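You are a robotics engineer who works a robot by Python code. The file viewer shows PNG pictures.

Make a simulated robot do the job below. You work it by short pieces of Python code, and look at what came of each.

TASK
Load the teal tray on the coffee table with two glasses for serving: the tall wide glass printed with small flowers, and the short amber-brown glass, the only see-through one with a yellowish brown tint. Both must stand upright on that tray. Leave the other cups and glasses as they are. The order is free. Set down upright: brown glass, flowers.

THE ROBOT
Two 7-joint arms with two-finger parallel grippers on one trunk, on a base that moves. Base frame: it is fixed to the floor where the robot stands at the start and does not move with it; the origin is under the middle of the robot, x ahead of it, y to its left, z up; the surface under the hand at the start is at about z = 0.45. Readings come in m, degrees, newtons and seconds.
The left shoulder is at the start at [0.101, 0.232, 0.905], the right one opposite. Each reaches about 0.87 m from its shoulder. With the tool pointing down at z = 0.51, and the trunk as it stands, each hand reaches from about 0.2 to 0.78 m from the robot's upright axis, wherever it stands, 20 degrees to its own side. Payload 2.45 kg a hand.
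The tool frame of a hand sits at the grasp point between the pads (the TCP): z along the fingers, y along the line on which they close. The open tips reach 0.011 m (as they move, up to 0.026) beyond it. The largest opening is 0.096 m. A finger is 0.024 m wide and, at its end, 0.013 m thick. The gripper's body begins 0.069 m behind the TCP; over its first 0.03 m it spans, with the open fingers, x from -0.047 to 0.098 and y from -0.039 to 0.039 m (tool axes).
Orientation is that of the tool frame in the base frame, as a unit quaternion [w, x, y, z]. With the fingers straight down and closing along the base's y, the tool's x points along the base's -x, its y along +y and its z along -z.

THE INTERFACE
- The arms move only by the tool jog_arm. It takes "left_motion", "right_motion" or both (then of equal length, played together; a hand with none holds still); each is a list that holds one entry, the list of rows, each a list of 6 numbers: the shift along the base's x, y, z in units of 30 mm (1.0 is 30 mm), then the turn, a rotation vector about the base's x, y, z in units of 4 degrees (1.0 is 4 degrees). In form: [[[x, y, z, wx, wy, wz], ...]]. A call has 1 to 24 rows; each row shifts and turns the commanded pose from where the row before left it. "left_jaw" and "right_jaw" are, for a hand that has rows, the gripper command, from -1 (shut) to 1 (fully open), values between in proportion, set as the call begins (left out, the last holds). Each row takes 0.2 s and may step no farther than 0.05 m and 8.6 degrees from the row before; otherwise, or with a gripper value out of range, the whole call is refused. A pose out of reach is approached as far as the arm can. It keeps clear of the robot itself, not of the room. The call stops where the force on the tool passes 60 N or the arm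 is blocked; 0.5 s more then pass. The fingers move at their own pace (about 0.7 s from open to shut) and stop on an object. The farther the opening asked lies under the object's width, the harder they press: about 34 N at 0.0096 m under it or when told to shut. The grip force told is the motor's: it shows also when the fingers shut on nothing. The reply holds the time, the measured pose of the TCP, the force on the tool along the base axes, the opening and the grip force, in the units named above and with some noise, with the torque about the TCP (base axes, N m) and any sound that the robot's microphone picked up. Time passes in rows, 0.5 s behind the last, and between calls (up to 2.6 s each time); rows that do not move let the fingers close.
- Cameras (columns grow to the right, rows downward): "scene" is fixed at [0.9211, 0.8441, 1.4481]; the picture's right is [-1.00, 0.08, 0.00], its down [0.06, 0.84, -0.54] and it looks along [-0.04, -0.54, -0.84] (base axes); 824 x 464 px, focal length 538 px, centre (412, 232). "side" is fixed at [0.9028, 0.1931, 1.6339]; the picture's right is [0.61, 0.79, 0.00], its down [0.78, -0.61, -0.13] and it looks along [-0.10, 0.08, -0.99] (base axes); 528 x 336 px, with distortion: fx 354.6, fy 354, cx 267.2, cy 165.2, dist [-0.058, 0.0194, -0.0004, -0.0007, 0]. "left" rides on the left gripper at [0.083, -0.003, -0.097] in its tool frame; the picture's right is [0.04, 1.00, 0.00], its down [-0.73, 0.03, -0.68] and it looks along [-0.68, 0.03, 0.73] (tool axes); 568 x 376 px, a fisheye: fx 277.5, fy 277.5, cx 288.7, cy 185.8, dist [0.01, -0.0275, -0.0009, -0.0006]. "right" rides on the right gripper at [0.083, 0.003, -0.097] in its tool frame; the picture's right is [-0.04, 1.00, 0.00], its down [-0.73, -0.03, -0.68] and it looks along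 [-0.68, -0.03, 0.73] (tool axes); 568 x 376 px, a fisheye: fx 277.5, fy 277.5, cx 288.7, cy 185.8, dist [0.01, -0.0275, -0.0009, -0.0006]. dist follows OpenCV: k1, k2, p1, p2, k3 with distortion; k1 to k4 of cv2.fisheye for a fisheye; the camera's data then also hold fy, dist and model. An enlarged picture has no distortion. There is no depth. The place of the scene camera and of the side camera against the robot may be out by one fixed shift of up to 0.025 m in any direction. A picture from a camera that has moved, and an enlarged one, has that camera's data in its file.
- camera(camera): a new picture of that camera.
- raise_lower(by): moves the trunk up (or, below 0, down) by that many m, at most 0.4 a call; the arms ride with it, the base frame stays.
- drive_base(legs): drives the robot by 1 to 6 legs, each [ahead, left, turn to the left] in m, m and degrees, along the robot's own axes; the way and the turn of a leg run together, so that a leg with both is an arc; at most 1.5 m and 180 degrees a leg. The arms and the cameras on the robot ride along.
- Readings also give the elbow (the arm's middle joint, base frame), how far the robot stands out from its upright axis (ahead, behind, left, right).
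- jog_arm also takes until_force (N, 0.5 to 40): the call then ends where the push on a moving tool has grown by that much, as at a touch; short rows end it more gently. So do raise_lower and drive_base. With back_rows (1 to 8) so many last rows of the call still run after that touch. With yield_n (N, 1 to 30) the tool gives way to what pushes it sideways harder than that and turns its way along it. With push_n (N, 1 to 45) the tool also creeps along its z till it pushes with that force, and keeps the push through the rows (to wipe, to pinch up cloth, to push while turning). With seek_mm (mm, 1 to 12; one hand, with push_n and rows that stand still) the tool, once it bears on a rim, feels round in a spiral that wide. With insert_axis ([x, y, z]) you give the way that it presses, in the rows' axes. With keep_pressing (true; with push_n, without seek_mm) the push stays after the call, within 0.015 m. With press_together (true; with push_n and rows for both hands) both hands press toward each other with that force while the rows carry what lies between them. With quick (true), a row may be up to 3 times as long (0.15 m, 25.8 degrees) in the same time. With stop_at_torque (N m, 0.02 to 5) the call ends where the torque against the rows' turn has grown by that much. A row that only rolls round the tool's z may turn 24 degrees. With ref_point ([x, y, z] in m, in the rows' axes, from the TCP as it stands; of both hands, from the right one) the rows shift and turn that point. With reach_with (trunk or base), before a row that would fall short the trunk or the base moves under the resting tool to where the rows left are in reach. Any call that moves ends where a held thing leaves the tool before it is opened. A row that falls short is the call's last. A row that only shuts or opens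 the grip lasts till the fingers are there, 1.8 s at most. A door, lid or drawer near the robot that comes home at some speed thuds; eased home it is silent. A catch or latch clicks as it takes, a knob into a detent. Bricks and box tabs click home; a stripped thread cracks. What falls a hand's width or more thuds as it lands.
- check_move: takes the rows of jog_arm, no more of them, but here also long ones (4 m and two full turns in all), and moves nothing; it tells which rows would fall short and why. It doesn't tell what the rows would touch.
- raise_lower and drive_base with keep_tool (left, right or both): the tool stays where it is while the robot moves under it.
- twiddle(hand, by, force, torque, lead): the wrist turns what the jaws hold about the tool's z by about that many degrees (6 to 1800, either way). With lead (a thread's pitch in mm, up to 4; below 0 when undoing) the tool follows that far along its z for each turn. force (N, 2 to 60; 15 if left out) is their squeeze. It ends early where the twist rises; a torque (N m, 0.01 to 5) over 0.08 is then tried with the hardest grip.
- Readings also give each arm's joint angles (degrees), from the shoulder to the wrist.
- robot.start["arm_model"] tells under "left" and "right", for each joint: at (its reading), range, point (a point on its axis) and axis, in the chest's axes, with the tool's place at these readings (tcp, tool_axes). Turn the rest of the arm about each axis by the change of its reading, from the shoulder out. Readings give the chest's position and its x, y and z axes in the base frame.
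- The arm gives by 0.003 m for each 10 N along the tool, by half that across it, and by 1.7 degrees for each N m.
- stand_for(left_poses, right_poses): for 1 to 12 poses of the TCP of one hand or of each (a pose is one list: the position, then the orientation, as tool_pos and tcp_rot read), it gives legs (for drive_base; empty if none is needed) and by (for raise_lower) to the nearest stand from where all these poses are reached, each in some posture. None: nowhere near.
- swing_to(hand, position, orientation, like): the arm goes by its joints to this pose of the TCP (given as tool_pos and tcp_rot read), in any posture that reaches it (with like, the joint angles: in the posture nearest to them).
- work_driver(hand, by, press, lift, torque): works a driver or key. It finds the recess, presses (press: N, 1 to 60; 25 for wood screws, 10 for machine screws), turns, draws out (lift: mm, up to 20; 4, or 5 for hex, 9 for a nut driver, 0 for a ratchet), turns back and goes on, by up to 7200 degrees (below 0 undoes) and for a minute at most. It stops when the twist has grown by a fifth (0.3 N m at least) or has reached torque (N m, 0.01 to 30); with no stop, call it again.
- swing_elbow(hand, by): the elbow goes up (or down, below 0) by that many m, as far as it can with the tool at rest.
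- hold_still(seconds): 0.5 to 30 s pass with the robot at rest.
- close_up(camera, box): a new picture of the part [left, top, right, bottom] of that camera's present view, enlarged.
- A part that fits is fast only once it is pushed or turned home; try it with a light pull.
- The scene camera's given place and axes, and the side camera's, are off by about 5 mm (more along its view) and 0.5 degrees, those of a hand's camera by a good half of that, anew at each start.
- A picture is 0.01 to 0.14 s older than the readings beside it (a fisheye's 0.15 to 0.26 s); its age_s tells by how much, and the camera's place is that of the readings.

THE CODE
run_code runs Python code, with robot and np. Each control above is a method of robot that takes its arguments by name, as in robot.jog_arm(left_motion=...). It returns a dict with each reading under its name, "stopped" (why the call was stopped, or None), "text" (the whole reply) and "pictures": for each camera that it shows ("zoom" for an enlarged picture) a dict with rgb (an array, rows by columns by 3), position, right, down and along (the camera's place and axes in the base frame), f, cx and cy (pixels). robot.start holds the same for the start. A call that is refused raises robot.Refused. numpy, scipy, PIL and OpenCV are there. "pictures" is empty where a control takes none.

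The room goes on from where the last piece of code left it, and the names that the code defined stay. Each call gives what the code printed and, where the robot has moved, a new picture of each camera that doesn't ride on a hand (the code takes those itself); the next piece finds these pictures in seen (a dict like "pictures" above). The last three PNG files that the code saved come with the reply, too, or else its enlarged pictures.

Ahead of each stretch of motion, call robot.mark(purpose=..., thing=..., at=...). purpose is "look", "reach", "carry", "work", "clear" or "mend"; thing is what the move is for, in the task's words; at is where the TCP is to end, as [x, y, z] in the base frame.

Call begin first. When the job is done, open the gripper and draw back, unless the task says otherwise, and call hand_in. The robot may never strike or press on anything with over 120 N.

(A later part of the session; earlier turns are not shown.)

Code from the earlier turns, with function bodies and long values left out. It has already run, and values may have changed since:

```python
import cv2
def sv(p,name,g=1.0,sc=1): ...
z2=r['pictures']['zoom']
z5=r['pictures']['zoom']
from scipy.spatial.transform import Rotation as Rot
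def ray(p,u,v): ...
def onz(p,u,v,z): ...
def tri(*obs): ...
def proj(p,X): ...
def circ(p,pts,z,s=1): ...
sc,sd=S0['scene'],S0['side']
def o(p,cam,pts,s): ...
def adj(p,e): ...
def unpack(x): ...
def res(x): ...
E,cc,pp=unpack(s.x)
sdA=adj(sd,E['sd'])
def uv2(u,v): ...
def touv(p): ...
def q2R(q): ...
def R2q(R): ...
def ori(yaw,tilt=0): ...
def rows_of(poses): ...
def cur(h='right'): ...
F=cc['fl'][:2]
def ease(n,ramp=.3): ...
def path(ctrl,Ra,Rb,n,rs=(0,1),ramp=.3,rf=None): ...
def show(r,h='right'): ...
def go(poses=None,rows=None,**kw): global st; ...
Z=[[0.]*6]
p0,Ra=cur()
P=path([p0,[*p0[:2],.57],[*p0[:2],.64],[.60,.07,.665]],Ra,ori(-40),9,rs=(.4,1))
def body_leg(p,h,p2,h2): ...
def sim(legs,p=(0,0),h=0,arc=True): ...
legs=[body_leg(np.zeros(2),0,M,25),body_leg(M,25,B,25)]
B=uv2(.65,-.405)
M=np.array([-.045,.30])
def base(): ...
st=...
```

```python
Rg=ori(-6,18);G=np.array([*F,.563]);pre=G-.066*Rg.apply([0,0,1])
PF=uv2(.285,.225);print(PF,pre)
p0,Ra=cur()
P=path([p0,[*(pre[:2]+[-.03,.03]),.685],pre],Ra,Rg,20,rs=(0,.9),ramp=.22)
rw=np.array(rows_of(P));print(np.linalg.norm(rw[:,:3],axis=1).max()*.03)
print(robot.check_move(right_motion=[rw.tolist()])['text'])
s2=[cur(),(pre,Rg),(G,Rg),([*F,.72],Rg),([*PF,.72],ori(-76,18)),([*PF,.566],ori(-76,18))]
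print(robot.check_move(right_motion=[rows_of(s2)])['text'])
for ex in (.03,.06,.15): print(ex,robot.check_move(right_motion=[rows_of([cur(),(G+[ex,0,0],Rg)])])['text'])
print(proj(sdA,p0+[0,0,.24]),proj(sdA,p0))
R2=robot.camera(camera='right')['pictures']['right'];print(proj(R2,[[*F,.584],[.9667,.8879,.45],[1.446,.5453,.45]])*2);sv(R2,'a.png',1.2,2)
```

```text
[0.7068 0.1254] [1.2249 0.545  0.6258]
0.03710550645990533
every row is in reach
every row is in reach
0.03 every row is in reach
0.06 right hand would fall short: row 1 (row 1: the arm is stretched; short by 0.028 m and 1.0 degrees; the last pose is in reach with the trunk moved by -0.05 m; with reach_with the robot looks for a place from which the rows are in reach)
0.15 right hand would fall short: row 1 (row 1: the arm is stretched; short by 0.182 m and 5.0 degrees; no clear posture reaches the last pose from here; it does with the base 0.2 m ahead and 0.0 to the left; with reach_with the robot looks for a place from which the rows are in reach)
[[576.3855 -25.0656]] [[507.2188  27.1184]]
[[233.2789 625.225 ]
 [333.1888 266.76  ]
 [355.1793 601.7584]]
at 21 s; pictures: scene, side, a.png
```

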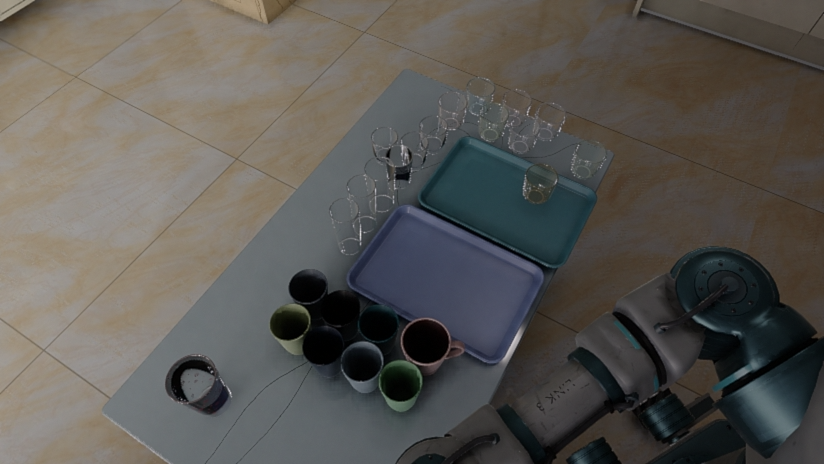

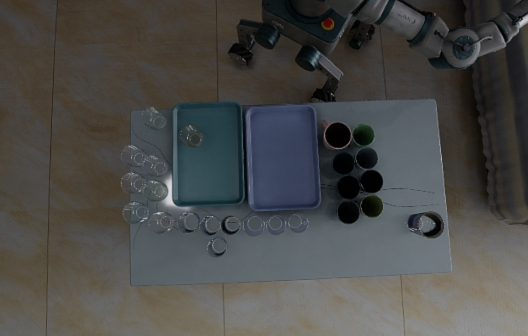

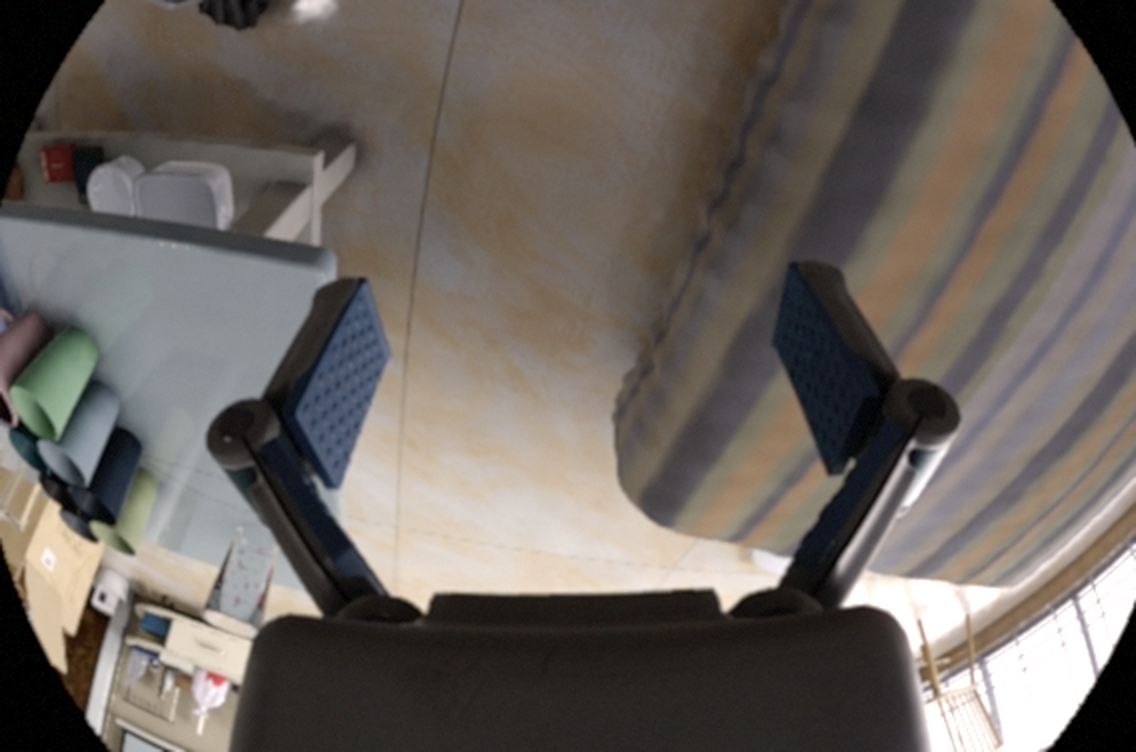

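```python
go(P)
R3=robot.camera(camera='right')['pictures']['right'];sv(R3,'a.png',1.2,2)
zr3=robot.close_up(camera='right',box=[160,50,420,270])['pictures']['zoom'];sv(zr3,'b.png',1.2,2)
th=np.radians(np.arange(0,360,45));print(proj(zr3,np.c_[F[0]+.0388*np.cos(th),F[1]+.0388*np.sin(th),th*0+.5842])*2)
```

```text
stopped None t 25.7
  tool_pos [1.2251, 0.5469, 0.6247]
  tcp_rot [0.157, 0.052, 0.986, -0.009]
  wrist_force [0.0, -0.1, -0.9]
  moment [0.01, -0.02, 0.01]
  finger_gap 0.096
  gripper_force 0.0
  joint angles [93.0, 59.1, -70.4, 66.4, 69.0, -72.6, 36.6]
  elbow [0.8651, 0.4278, 0.8443]
  right joints allow a turn about the tool's z of: [140.0, -210.0]
  trunk travel left (down, up): [-0.081, 0.486]
  robot x, y, heading: [0.3934, 0.7853, 22.7]
  stands out: [0.714, 0.306, 0.585, 0.603]
  chest position: [0.4765, 0.8188, 0.9118]
  chest axes: [[0.8438, 0.3565, -0.4011], [-0.389, 0.9213, 0.0006], [0.3697, 0.1555, 0.916]]
[[577.0719 629.6054]
 [720.4482 582.5063]
 [793.1339 474.0603]
 [717.4928 345.6158]
 [498.1036 302.0341]
 [320.7    392.8675]
 [311.9823 523.7783]
 [422.8838 609.783 ]]
at 26 s; pictures: scene, side, a.png, b.png
```

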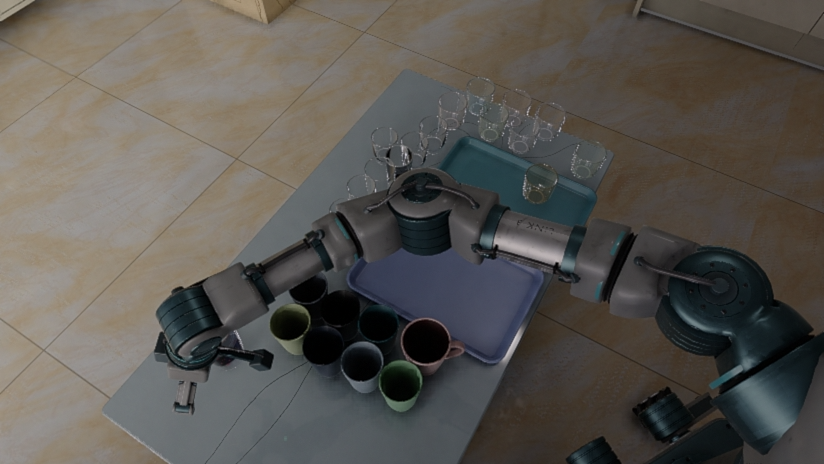

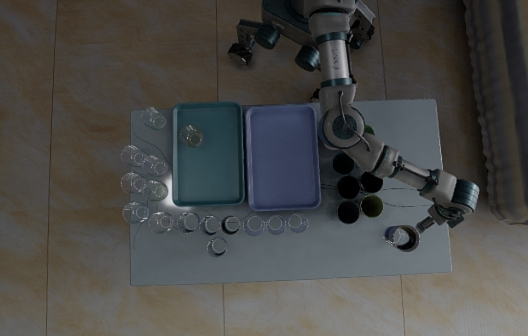

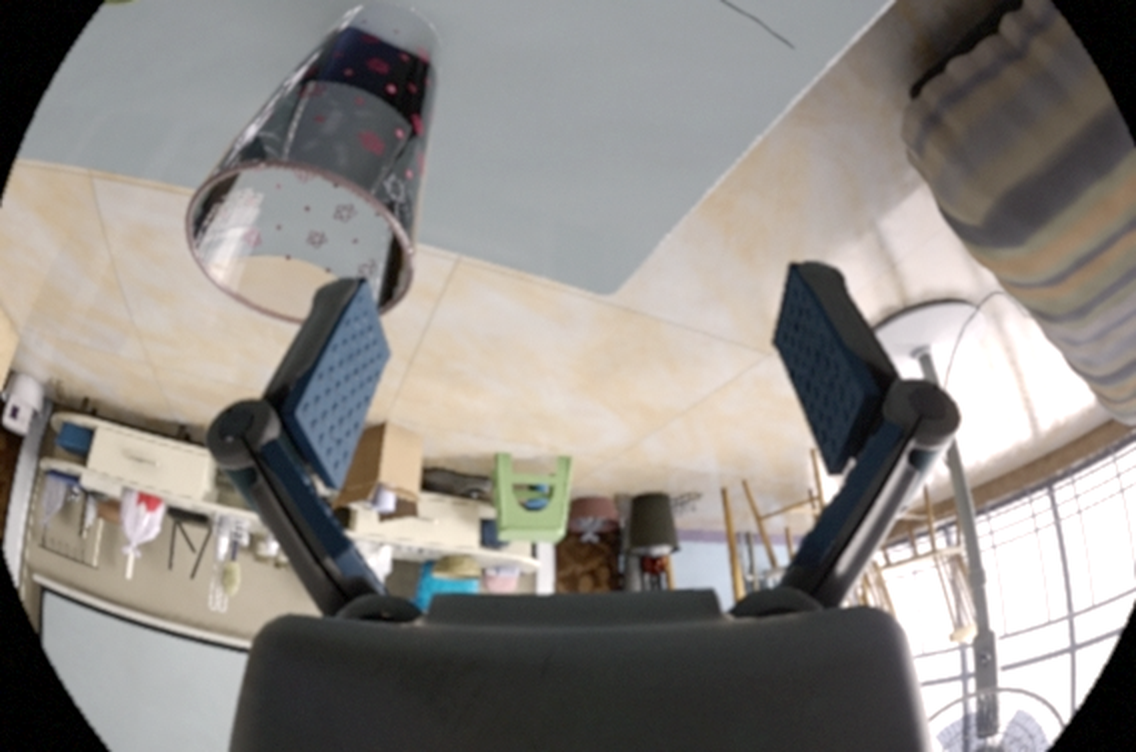

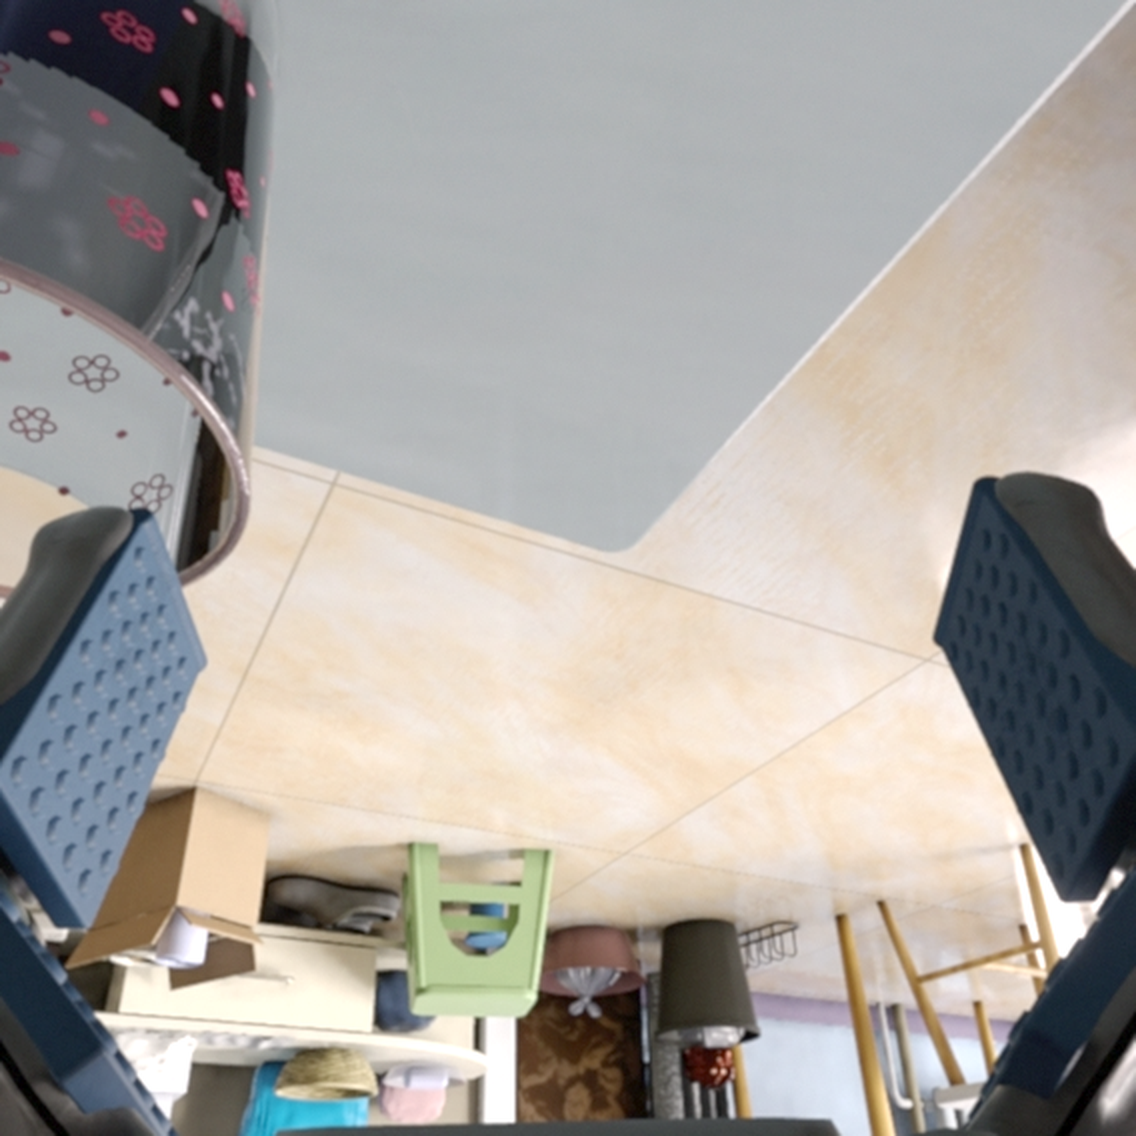

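```python
print(st['text'])
zr4=robot.close_up(camera='right',box=[70,0,260,180])['pictures']['zoom'];sv(zr4,'a.png',1.0,2)
zs4=robot.close_up(camera='side',box=[365,200,455,270])['pictures']['zoom'];sv(zs4,'b.png',1.3,2)
pts=[(190,222),(265,164),(412,262),(340,183),(240,300),(385,312)]
for z in (.58,.584,.59): print(circ(R3,pts,z,2))
```

```text
t: 25.7
left_tool_pos: [0.7452, 1.2777, 0.7222]
left_tcp_rot: [-0.001, -0.2, 0.98, 0.001]
left_wrist_force: [-0.7, 0.1, -0.4]
left_moment: [-0.03, 0.0, 0.0]
left_finger_gap: 0.0961
left_gripper_force: 0.0
left_joint angles: [78.0, 55.4, -39.3, 112.3, 78.4, -115.2, 45.5]
left_elbow: [0.4624, 1.3622, 0.8067]
right_tool_pos: [1.2251, 0.5469, 0.6247]
right_tcp_rot: [0.157, 0.052, 0.986, -0.009]
right_wrist_force: [0.0, -0.1, -0.9]
right_moment: [0.01, -0.02, 0.01]
right_finger_gap: 0.096
right_gripper_force: 0.0
right_joint angles: [93.0, 59.1, -70.4, 66.4, 69.0, -72.6, 36.6]
right_elbow: [0.8651, 0.4278, 0.8443]
right joints allow a turn about the tool's z of: [140.0, -210.0]
trunk travel left (down, up): [-0.081, 0.486]
robot x, y, heading: [0.3934, 0.7853, 22.7]
stands out: [0.714, 0.306, 0.585, 0.603]
chest position: [0.4765, 0.8188, 0.9118]
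chest axes: [[0.8438, 0.3565, -0.4011], [-0.389, 0.9213, 0.0006], [0.3697, 0.1555, 0.916]]
(array([1.2268, 0.4573, 0.039 ]), np.float64(0.00034359623691829585))
(array([1.2229, 0.4611, 0.0376]), np.float64(0.0003311358112821209))
(array([1.2171, 0.4668, 0.0355]), np.float64(0.00031244517282778285))
at 26 s; pictures: a.png, b.png
```

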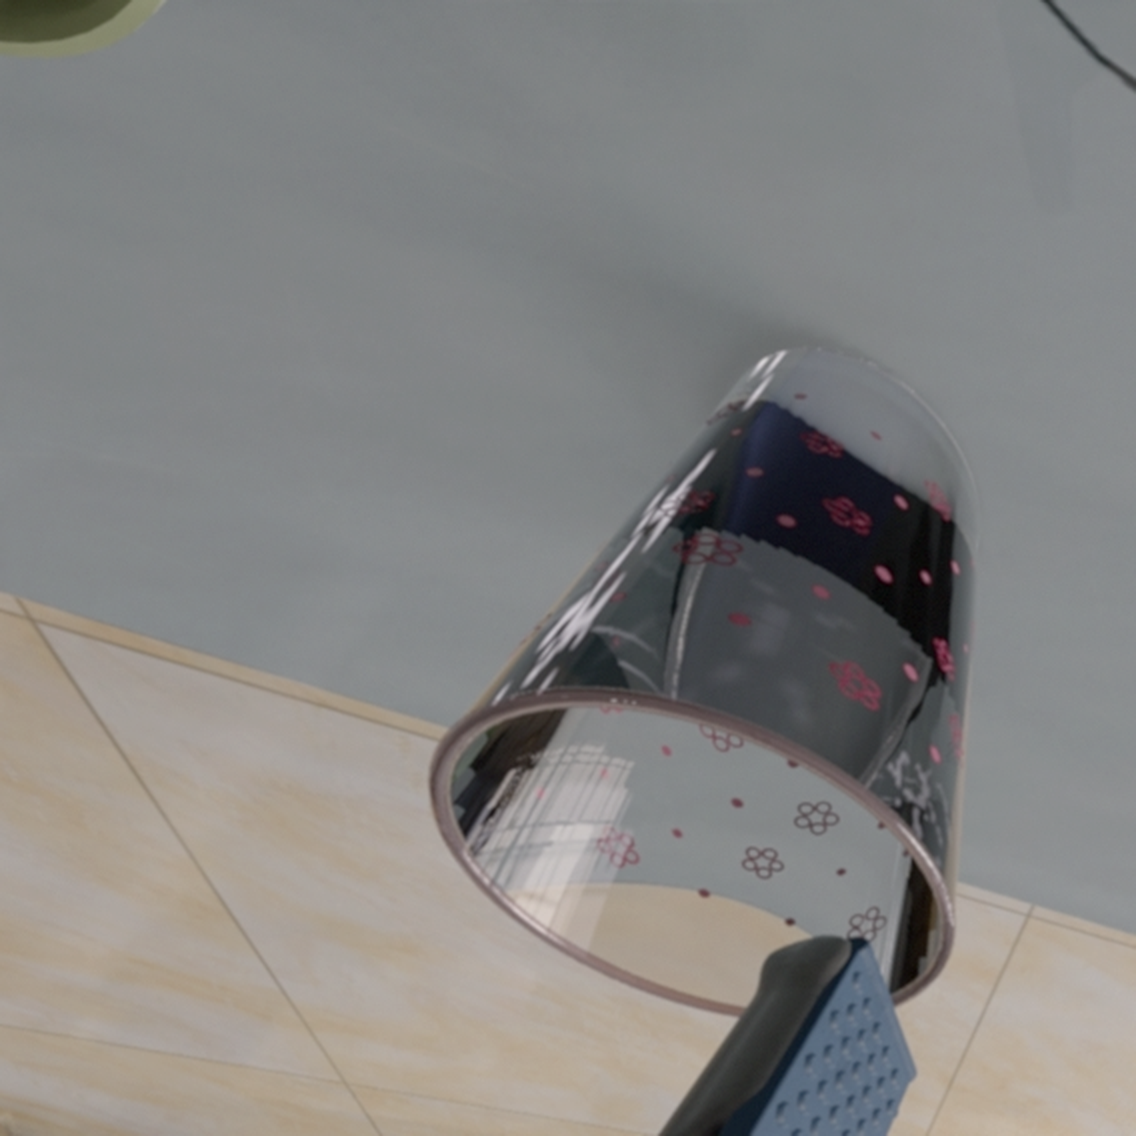

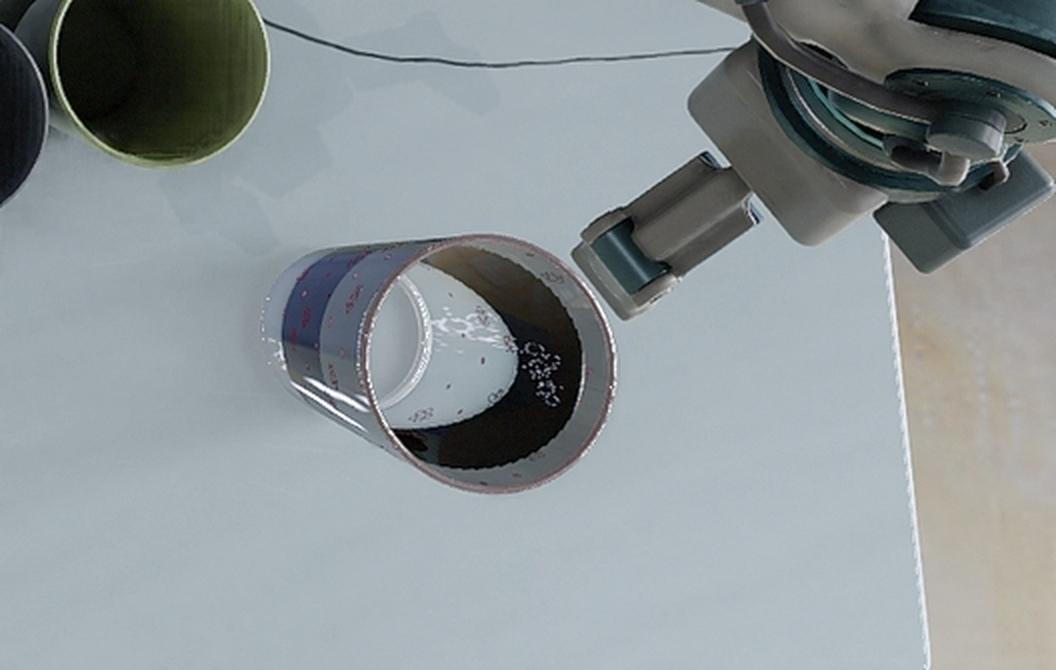

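```python
pr=[(440,778),(580,697),(760,738),(880,815),(947,920),(520,915),(680,1000),(920,982)]
ps=[(364,352),(480,238),(614,372),(498,489)]
for z in (.578,.581,.584,.587): print(z,circ(zr4,pr,z,2),circ(adj(zs4,E['sd']),ps,z,2))
p0,Ra=cur()
# pad tip corners in tool frame
n=Ra.apply([0,0,1])
for uv in [(150,512),(206,662),(977,482),(934,640)]:
    oo,d=ray(zr3,uv[0]/2,uv[1]/2);X=oo+d*((p0+.011*n-oo)@n)/(d@n);print(Ra.inv().apply(X-p0))
print(onz(zr3,622/2,555/2,.4505))
```

```text
0.578 (array([1.2285, 0.4548, 0.0397]), np.float64(0.00038318837815264024)) (array([1.2312, 0.4602, 0.0391]), np.float64(0.000276695816768443))
0.581 (array([1.2256, 0.4577, 0.0386]), np.float64(0.0003729518230817468)) (array([1.2303, 0.4594, 0.0389]), np.float64(0.00027590666227522833))
0.584 (array([1.2226, 0.4606, 0.0376]), np.float64(0.00036271526801091955)) (array([1.2294, 0.4587, 0.0388]), np.float64(0.0002751175077819872))
0.587 (array([1.2197, 0.4634, 0.0365]), np.float64(0.00035247871294007447)) (array([1.2284, 0.4579, 0.0387]), np.float64(0.0002743283532886804))
[ 0.0145 -0.0488  0.011 ]
[-0.0098 -0.0487  0.011 ]
[0.0147 0.0511 0.011 ]
[-0.0099  0.0511  0.011 ]
[1.4406 0.5428 0.4505]
at 26 s; pictures: none, as the robot has not moved
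```

```python
F=np.array([1.228,.4578]);Rg=ori(-11,18);G=np.array([*F,.560]);pre=G-.055*Rg.apply([0,0,1])
robot.mark(purpose='reach',thing='the tall wide glass printed with small flowers',at=[*map(float,G)])
p0,Ra=cur()
go(path([p0,[*pre[:2],.626],pre],Ra,Rg,6))
zr5=robot.close_up(camera='right',box=[160,50,420,270])['pictures']['zoom']
im=zr5['rgb'].copy();th=np.radians(np.arange(0,360,15))
im=cv2.resize(im,None,fx=2,fy=2,interpolation=cv2.INTER_CUBIC)
for u,v in proj(zr5,np.c_[F[0]+.0388*np.cos(th),F[1]+.0388*np.sin(th),th*0+.582])*2: cv2.circle(im,(int(u),int(v)),2,(0,255,0),-1)
sv({'rgb':im},'a.png')
```

```text
stopped None t 27.4
  tool_pos [1.212, 0.4588, 0.6129]
  tcp_rot [0.155, 0.091, 0.984, -0.014]
  wrist_force [-0.1, 0.4, 0.4]
  moment [0.02, 0.03, 0.04]
  finger_gap 0.096
  gripper_force 0.1
  joint angles [89.7, 66.6, -70.5, 64.8, 73.0, -68.5, 33.0]
  elbow [0.8389, 0.3908, 0.8521]
  right joints allow a turn about the tool's z of: [140.0, -200.0]
  trunk travel left (down, up): [-0.081, 0.486]
  robot x, y, heading: [0.3934, 0.7853, 22.7]
  stands out: [0.67, 0.306, 0.585, 0.677]
  chest position: [0.4777, 0.8192, 0.9124]
  chest axes: [[0.8447, 0.3571, -0.3986], [-0.389, 0.9212, 0.001], [0.3676, 0.1541, 0.9171]]
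at 27 s; pictures: scene, side, a.png
```

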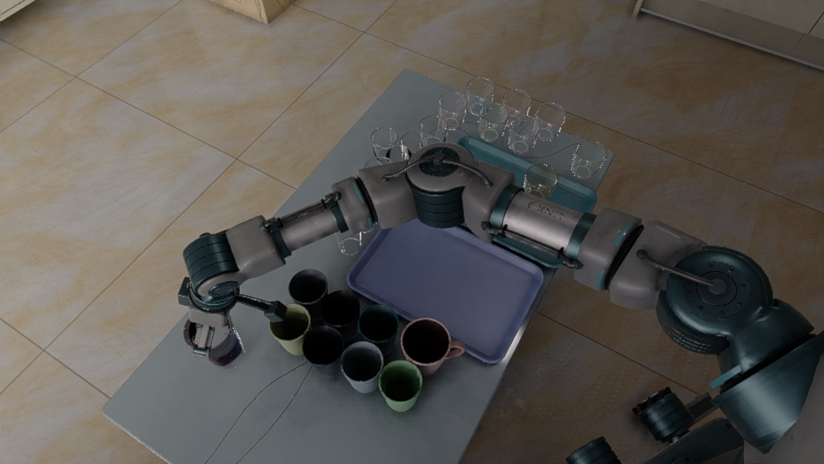

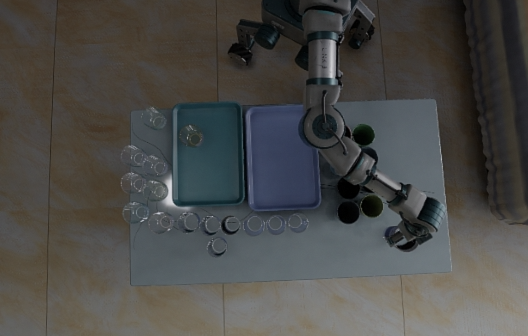

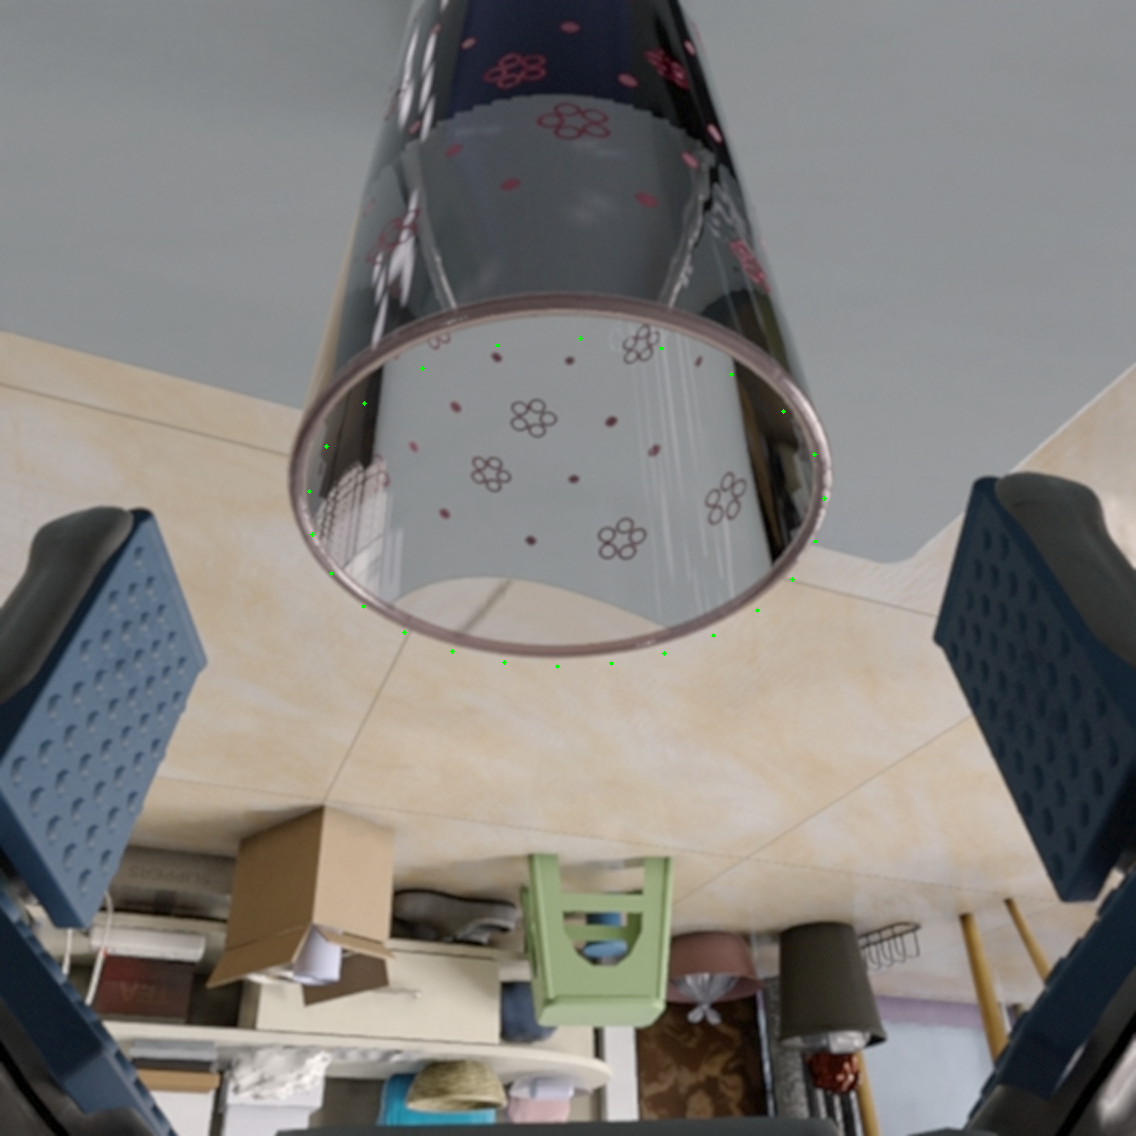

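```python
c,_=circ(zr5,[(298,478),(570,303),(822,465),(555,651),(380,353),(750,358),(380,607),(750,595)],.582,2);print(c)
p0,Ra=cur();fw=np.array([np.cos(np.radians(-11)),np.sin(np.radians(-11))]);lf=np.array([-fw[1],fw[0]])
F=c[:2]+.0023*fw-.0012*lf;G=np.array([*(F+.003*fw),.560]);print(F,G)
go(path([p0,G],Ra,Rg,6))
if st['stopped'] is None and abs(st['right_wrist_force'][2])<4: go(rows=Z*2,right_jaw=.0695/.048-1)
R6=robot.camera(camera='right')['pictures']['right'];sv(R6,'a.png',1.0,2)
```

```text
[1.2225 0.4579 0.0384]
[1.2246 0.4563] [1.2275 0.4557 0.56  ]
stopped None t 28.9
  tool_pos [1.2265, 0.455, 0.5586]
  tcp_rot [0.156, 0.096, 0.983, -0.013]
  wrist_force [0.3, -0.1, -0.3]
  moment [-0.01, 0.0, 0.02]
  finger_gap 0.096
  gripper_force 0.0
  joint angles [85.7, 60.5, -70.0, 53.7, 73.3, -62.3, 28.7]
  elbow [0.8493, 0.4174, 0.8251]
  right joints allow a turn about the tool's z of: [140.0, -200.0]
  trunk travel left (down, up): [-0.081, 0.486]
  robot x, y, heading: [0.3934, 0.7853, 22.7]
  stands out: [0.684, 0.306, 0.585, 0.685]
  chest position: [0.4778, 0.8192, 0.9124]
  chest axes: [[0.8447, 0.3571, -0.3987], [-0.3889, 0.9213, 0.001], [0.3677, 0.1542, 0.9171]]
stopped None t 30.1
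  tool_pos [1.2266, 0.4561, 0.5601]
  tcp_rot [0.155, 0.096, 0.983, -0.012]
  wrist_force [-0.2, 0.6, 0.8]
  moment [0.01, 0.02, 0.02]
  finger_gap 0.0769
  gripper_force 20.0
  joint angles [85.7, 60.4, -69.9, 53.5, 73.5, -62.4, 28.5]
  elbow [0.8493, 0.4174, 0.8251]
  right joints allow a turn about the tool's z of: [140.0, -200.0]
  trunk travel left (down, up): [-0.081, 0.486]
  robot x, y, heading: [0.3934, 0.7853, 22.7]
  stands out: [0.681, 0.306, 0.585, 0.677]
  chest position: [0.4776, 0.8194, 0.9124]
  chest axes: [[0.8448, 0.357, -0.3986], [-0.389, 0.9213, 0.0008], [0.3675, 0.1544, 0.9171]]
at 30 s; pictures: scene, side, a.png
```

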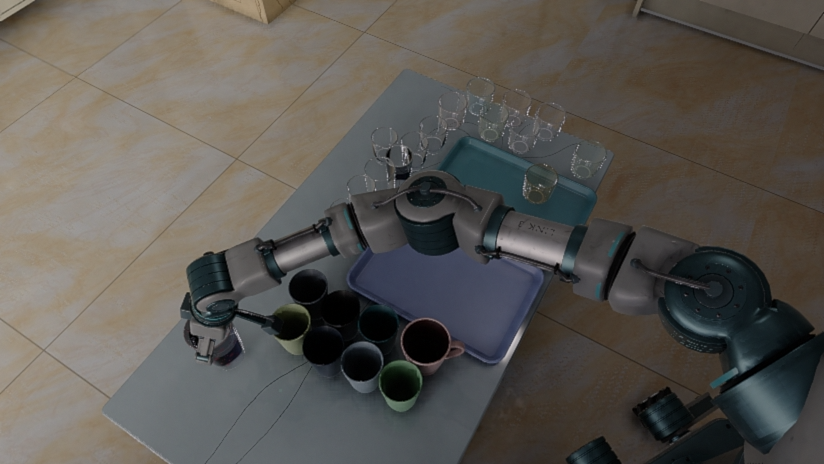

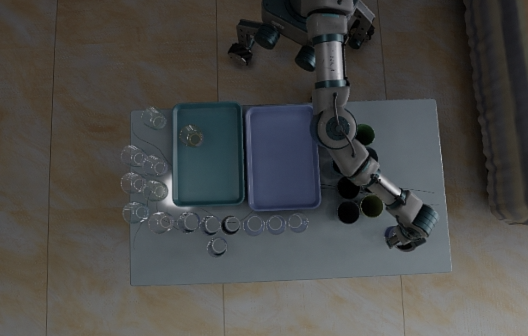

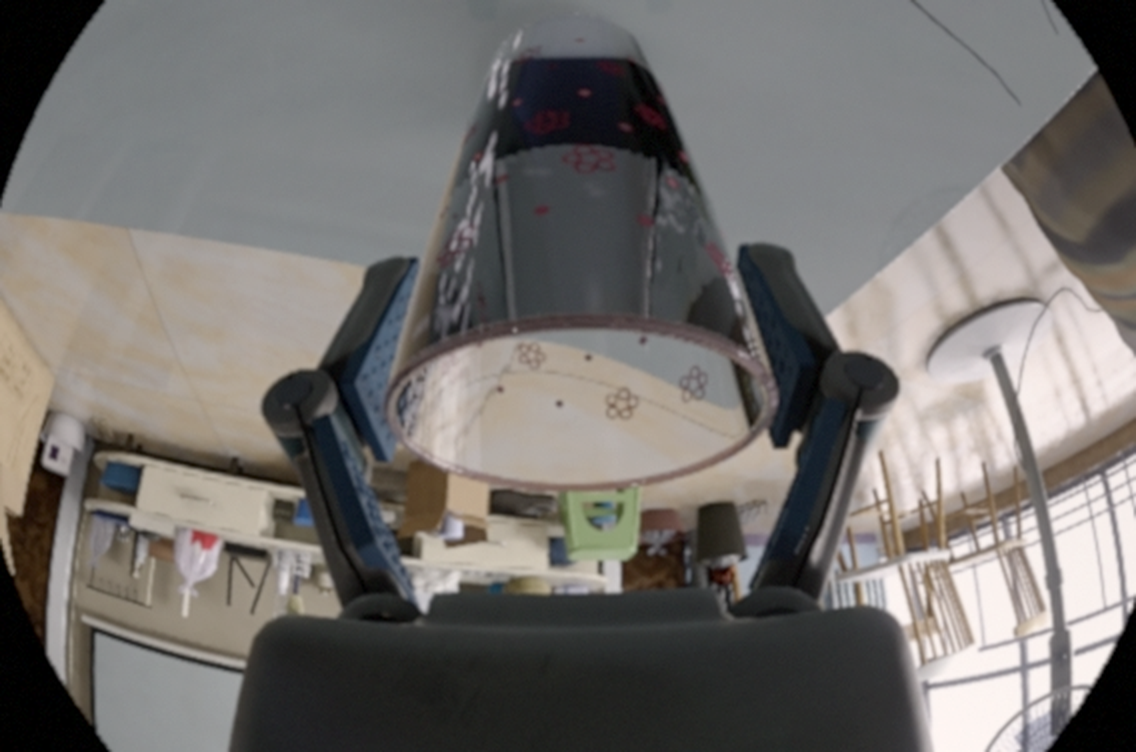

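```python
tall=tri((adj(z2,E['sc']),274,300),(sdA,747/2.5,557/2.5));cup=tri((adj(z5,E['sc']),250,86),(sdA,870/2.5,530/2.5));print(tall,cup)
assert max(tall[0][2],cup[0][2])<.595
PF=uv2(.288,.23);p0,Ra=cur();H=.735
robot.mark(purpose='carry',thing='the tall wide glass printed with small flowers',at=[*map(float,PF),.563])
d=PF-p0[:2]
P=path([p0,[*p0[:2],H],[*(p0[:2]+.25*d),H],[*(p0[:2]+.65*d),H],[*PF,H-.02],[*PF,.577]],Ra,Rot.from_euler('z',-60,degrees=True)*Ra,24,rs=(.15,.88),ramp=.24)
rw=np.array(rows_of(P));print(np.linalg.norm(rw[:,:3],axis=1).max()*.03)
ck=robot.check_move(right_motion=[rw.tolist()])['text'];print(ck)
if ck.startswith('every'): go(P)
R7=robot.camera(camera='right')['pictures']['right'];sv(R7,'a.png',1.0,2)
sv(robot.close_up(camera='side',box=[140,90,290,240])['pictures']['zoom'],'b.png',1.3,2)
```

```text
(array([0.9979, 0.236 , 0.589 ]), [np.float64(0.0012), np.float64(0.0012)]) (array([1.0682, 0.376 , 0.5519]), [np.float64(0.0001), np.float64(0.0001)])
0.04255512047612063
every row is in reach
stopped None t 35.2
  tool_pos [0.7121, 0.1255, 0.5769]
  tcp_rot [0.125, 0.576, 0.803, -0.091]
  wrist_force [0.1, 0.2, -2.5]
  moment [-0.02, -0.02, 0.02]
  finger_gap 0.0766
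  gripper_force 19.4
  joint angles [96.4, 139.4, -114.5, 103.2, 75.4, -43.8, 67.0]
  elbow [0.4545, 0.2909, 0.9645]
  right joints allow a turn about the tool's z of: [110.0, -250.0]
  trunk travel left (down, up): [-0.081, 0.486]
  robot x, y, heading: [0.3933, 0.7853, 22.7]
  stands out: [0.57, 0.306, 0.584, 0.753]
  chest position: [0.4749, 0.8174, 0.912]
  chest axes: [[0.8451, 0.3574, -0.3975], [-0.3888, 0.9213, 0.0016], [0.3668, 0.1532, 0.9176]]
at 35 s; pictures: scene, side, a.png, b.png
```

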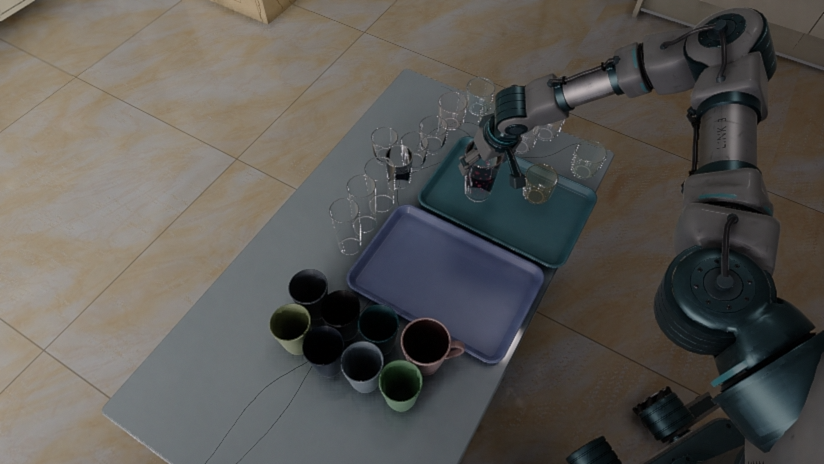

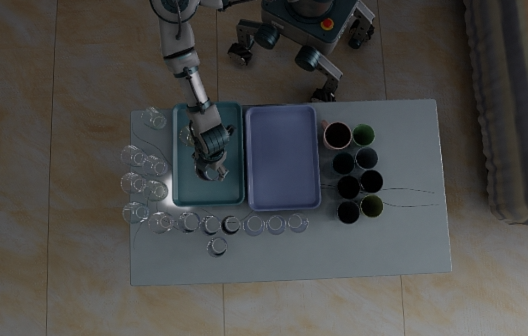

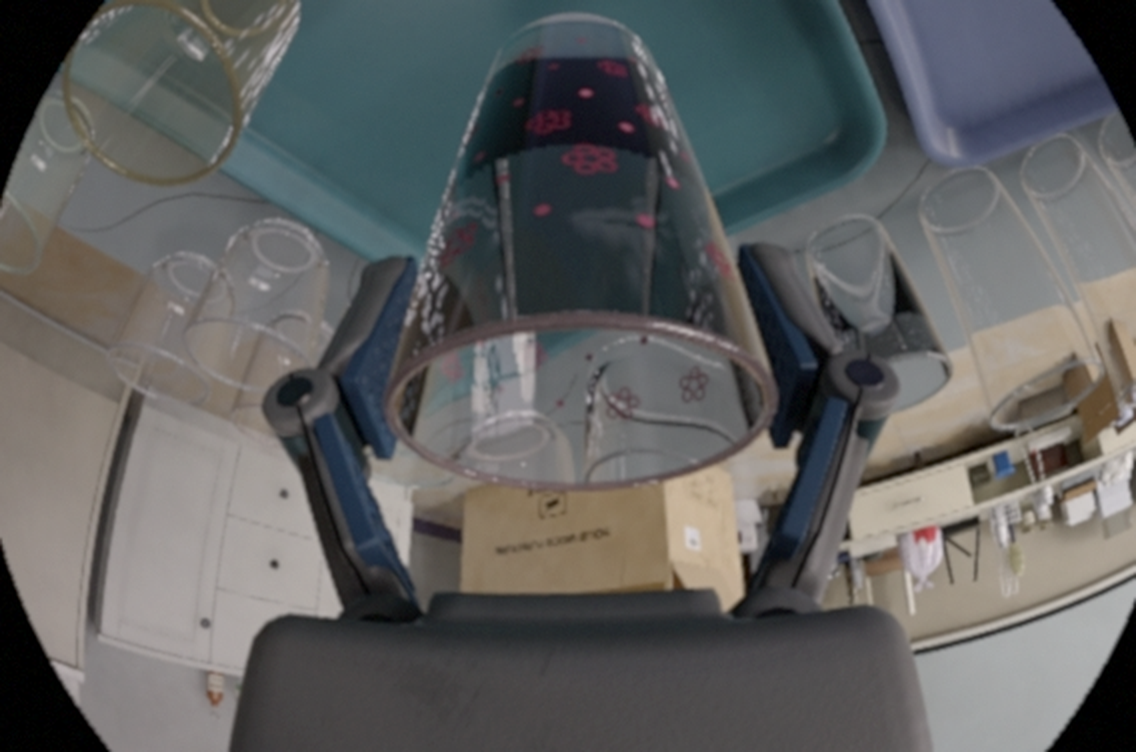

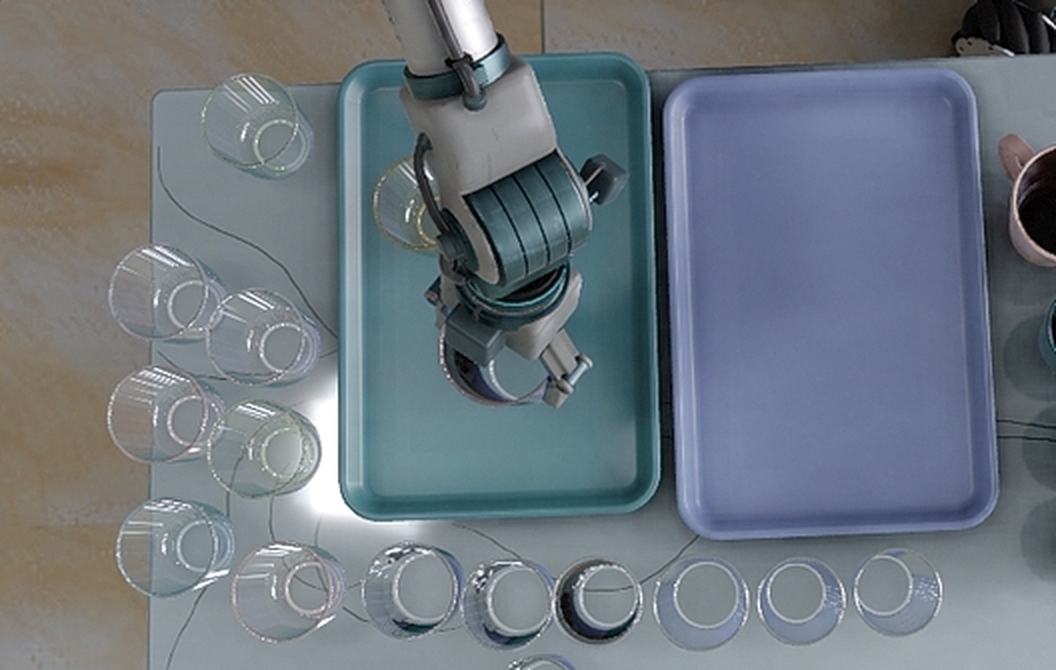

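```python
go(rows=[[0,0,-.004/.03,0,0,0]]*2+[[0,0,-.002/.03,0,0,0]]*7,until_force=3.5)
```

```text
stopped stopped in row 7 (right hand): the force on the tool changed by as much as was asked; the commanded pose now lies on the row's line, as far along as the tool got t 37.1
  tool_pos [0.7114, 0.1251, 0.5627]
  tcp_rot [0.126, 0.576, 0.803, -0.09]
  wrist_force [0.0, 0.3, -3.5]
  moment [0.02, 0.03, -0.04]
  finger_gap 0.0766
  gripper_force 20.0
  joint angles [93.7, 136.9, -117.0, 102.2, 75.6, -39.1, 69.4]
  elbow [0.4724, 0.2899, 0.9717]
  right joints allow a turn about the tool's z of: [110.0, -360.0]
  trunk travel left (down, up): [-0.08, 0.486]
  robot x, y, heading: [0.3934, 0.7853, 22.7]
  stands out: [0.57, 0.306, 0.584, 0.753]
  chest position: [0.4749, 0.8175, 0.9116]
  chest axes: [[0.8449, 0.3573, -0.3981], [-0.389, 0.9213, 0.0014], [0.3673, 0.1536, 0.9173]]
  stopped in row 7 (right hand): the force on the tool changed by as much as was asked; the commanded pose now lies on the row's line, as far along as the tool got
at 37 s; pictures: scene, side
```

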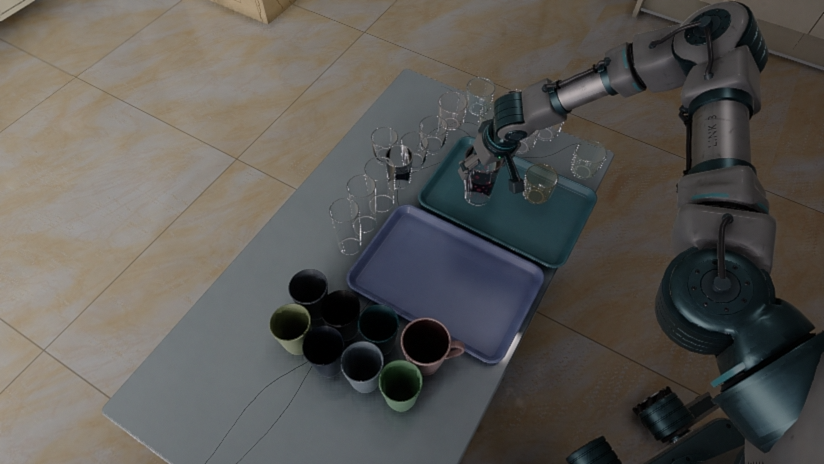

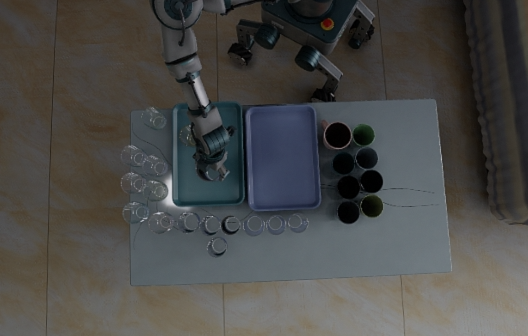

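```python
p0,Ra=cur();n=Ra.apply([0,0,1]);end=np.array([.715,.21,.70])
P=path([p0,p0-.07*n,p0-.12*n,end],Ra,Ra,9)
ck=robot.check_move(right_motion=[rows_of(P)])['text'];print(ck)
robot.mark(purpose='clear',thing='the tall wide glass printed with small flowers',at=end.tolist())
if ck.startswith('every'): go(rows=Z*3+rows_of(P),right_jaw=1)
sv(robot.close_up(camera='scene',box=[400,70,630,280])['pictures']['zoom'],'a.png',1.3,1.5)
sv(robot.close_up(camera='side',box=[140,90,290,240])['pictures']['zoom'],'b.png',1.3,2)
s1=robot.camera(camera='side')['pictures']['side']
sv({'rgb':np.vstack([sd['rgb'][90:295,110:465],s1['rgb'][90:295,110:465]])},'c.png',1.3,2.5)
```

```text
every row is in reach
stopped None t 41.8
  tool_pos [0.7158, 0.2118, 0.6989]
  tcp_rot [0.129, 0.576, 0.802, -0.091]
  wrist_force [-0.2, 0.7, 0.4]
  moment [0.0, -0.02, 0.01]
  finger_gap 0.096
  gripper_force 0.0
  joint angles [8.3, 146.6, -94.7, 125.5, 79.4, 17.3, 106.9]
  elbow [0.7241, 0.4399, 1.1653]
  right joints allow a turn about the tool's z of: [70.0, -280.0]
  trunk travel left (down, up): [-0.08, 0.486]
  robot x, y, heading: [0.3934, 0.7853, 22.7]
  stands out: [0.57, 0.306, 0.585, 0.674]
  chest position: [0.4759, 0.8182, 0.912]
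  chest axes: [[0.8446, 0.3569, -0.3991], [-0.389, 0.9213, 0.0006], [0.3679, 0.1547, 0.9169]]
at 42 s; pictures: scene, side, a.png, b.png, c.png
```

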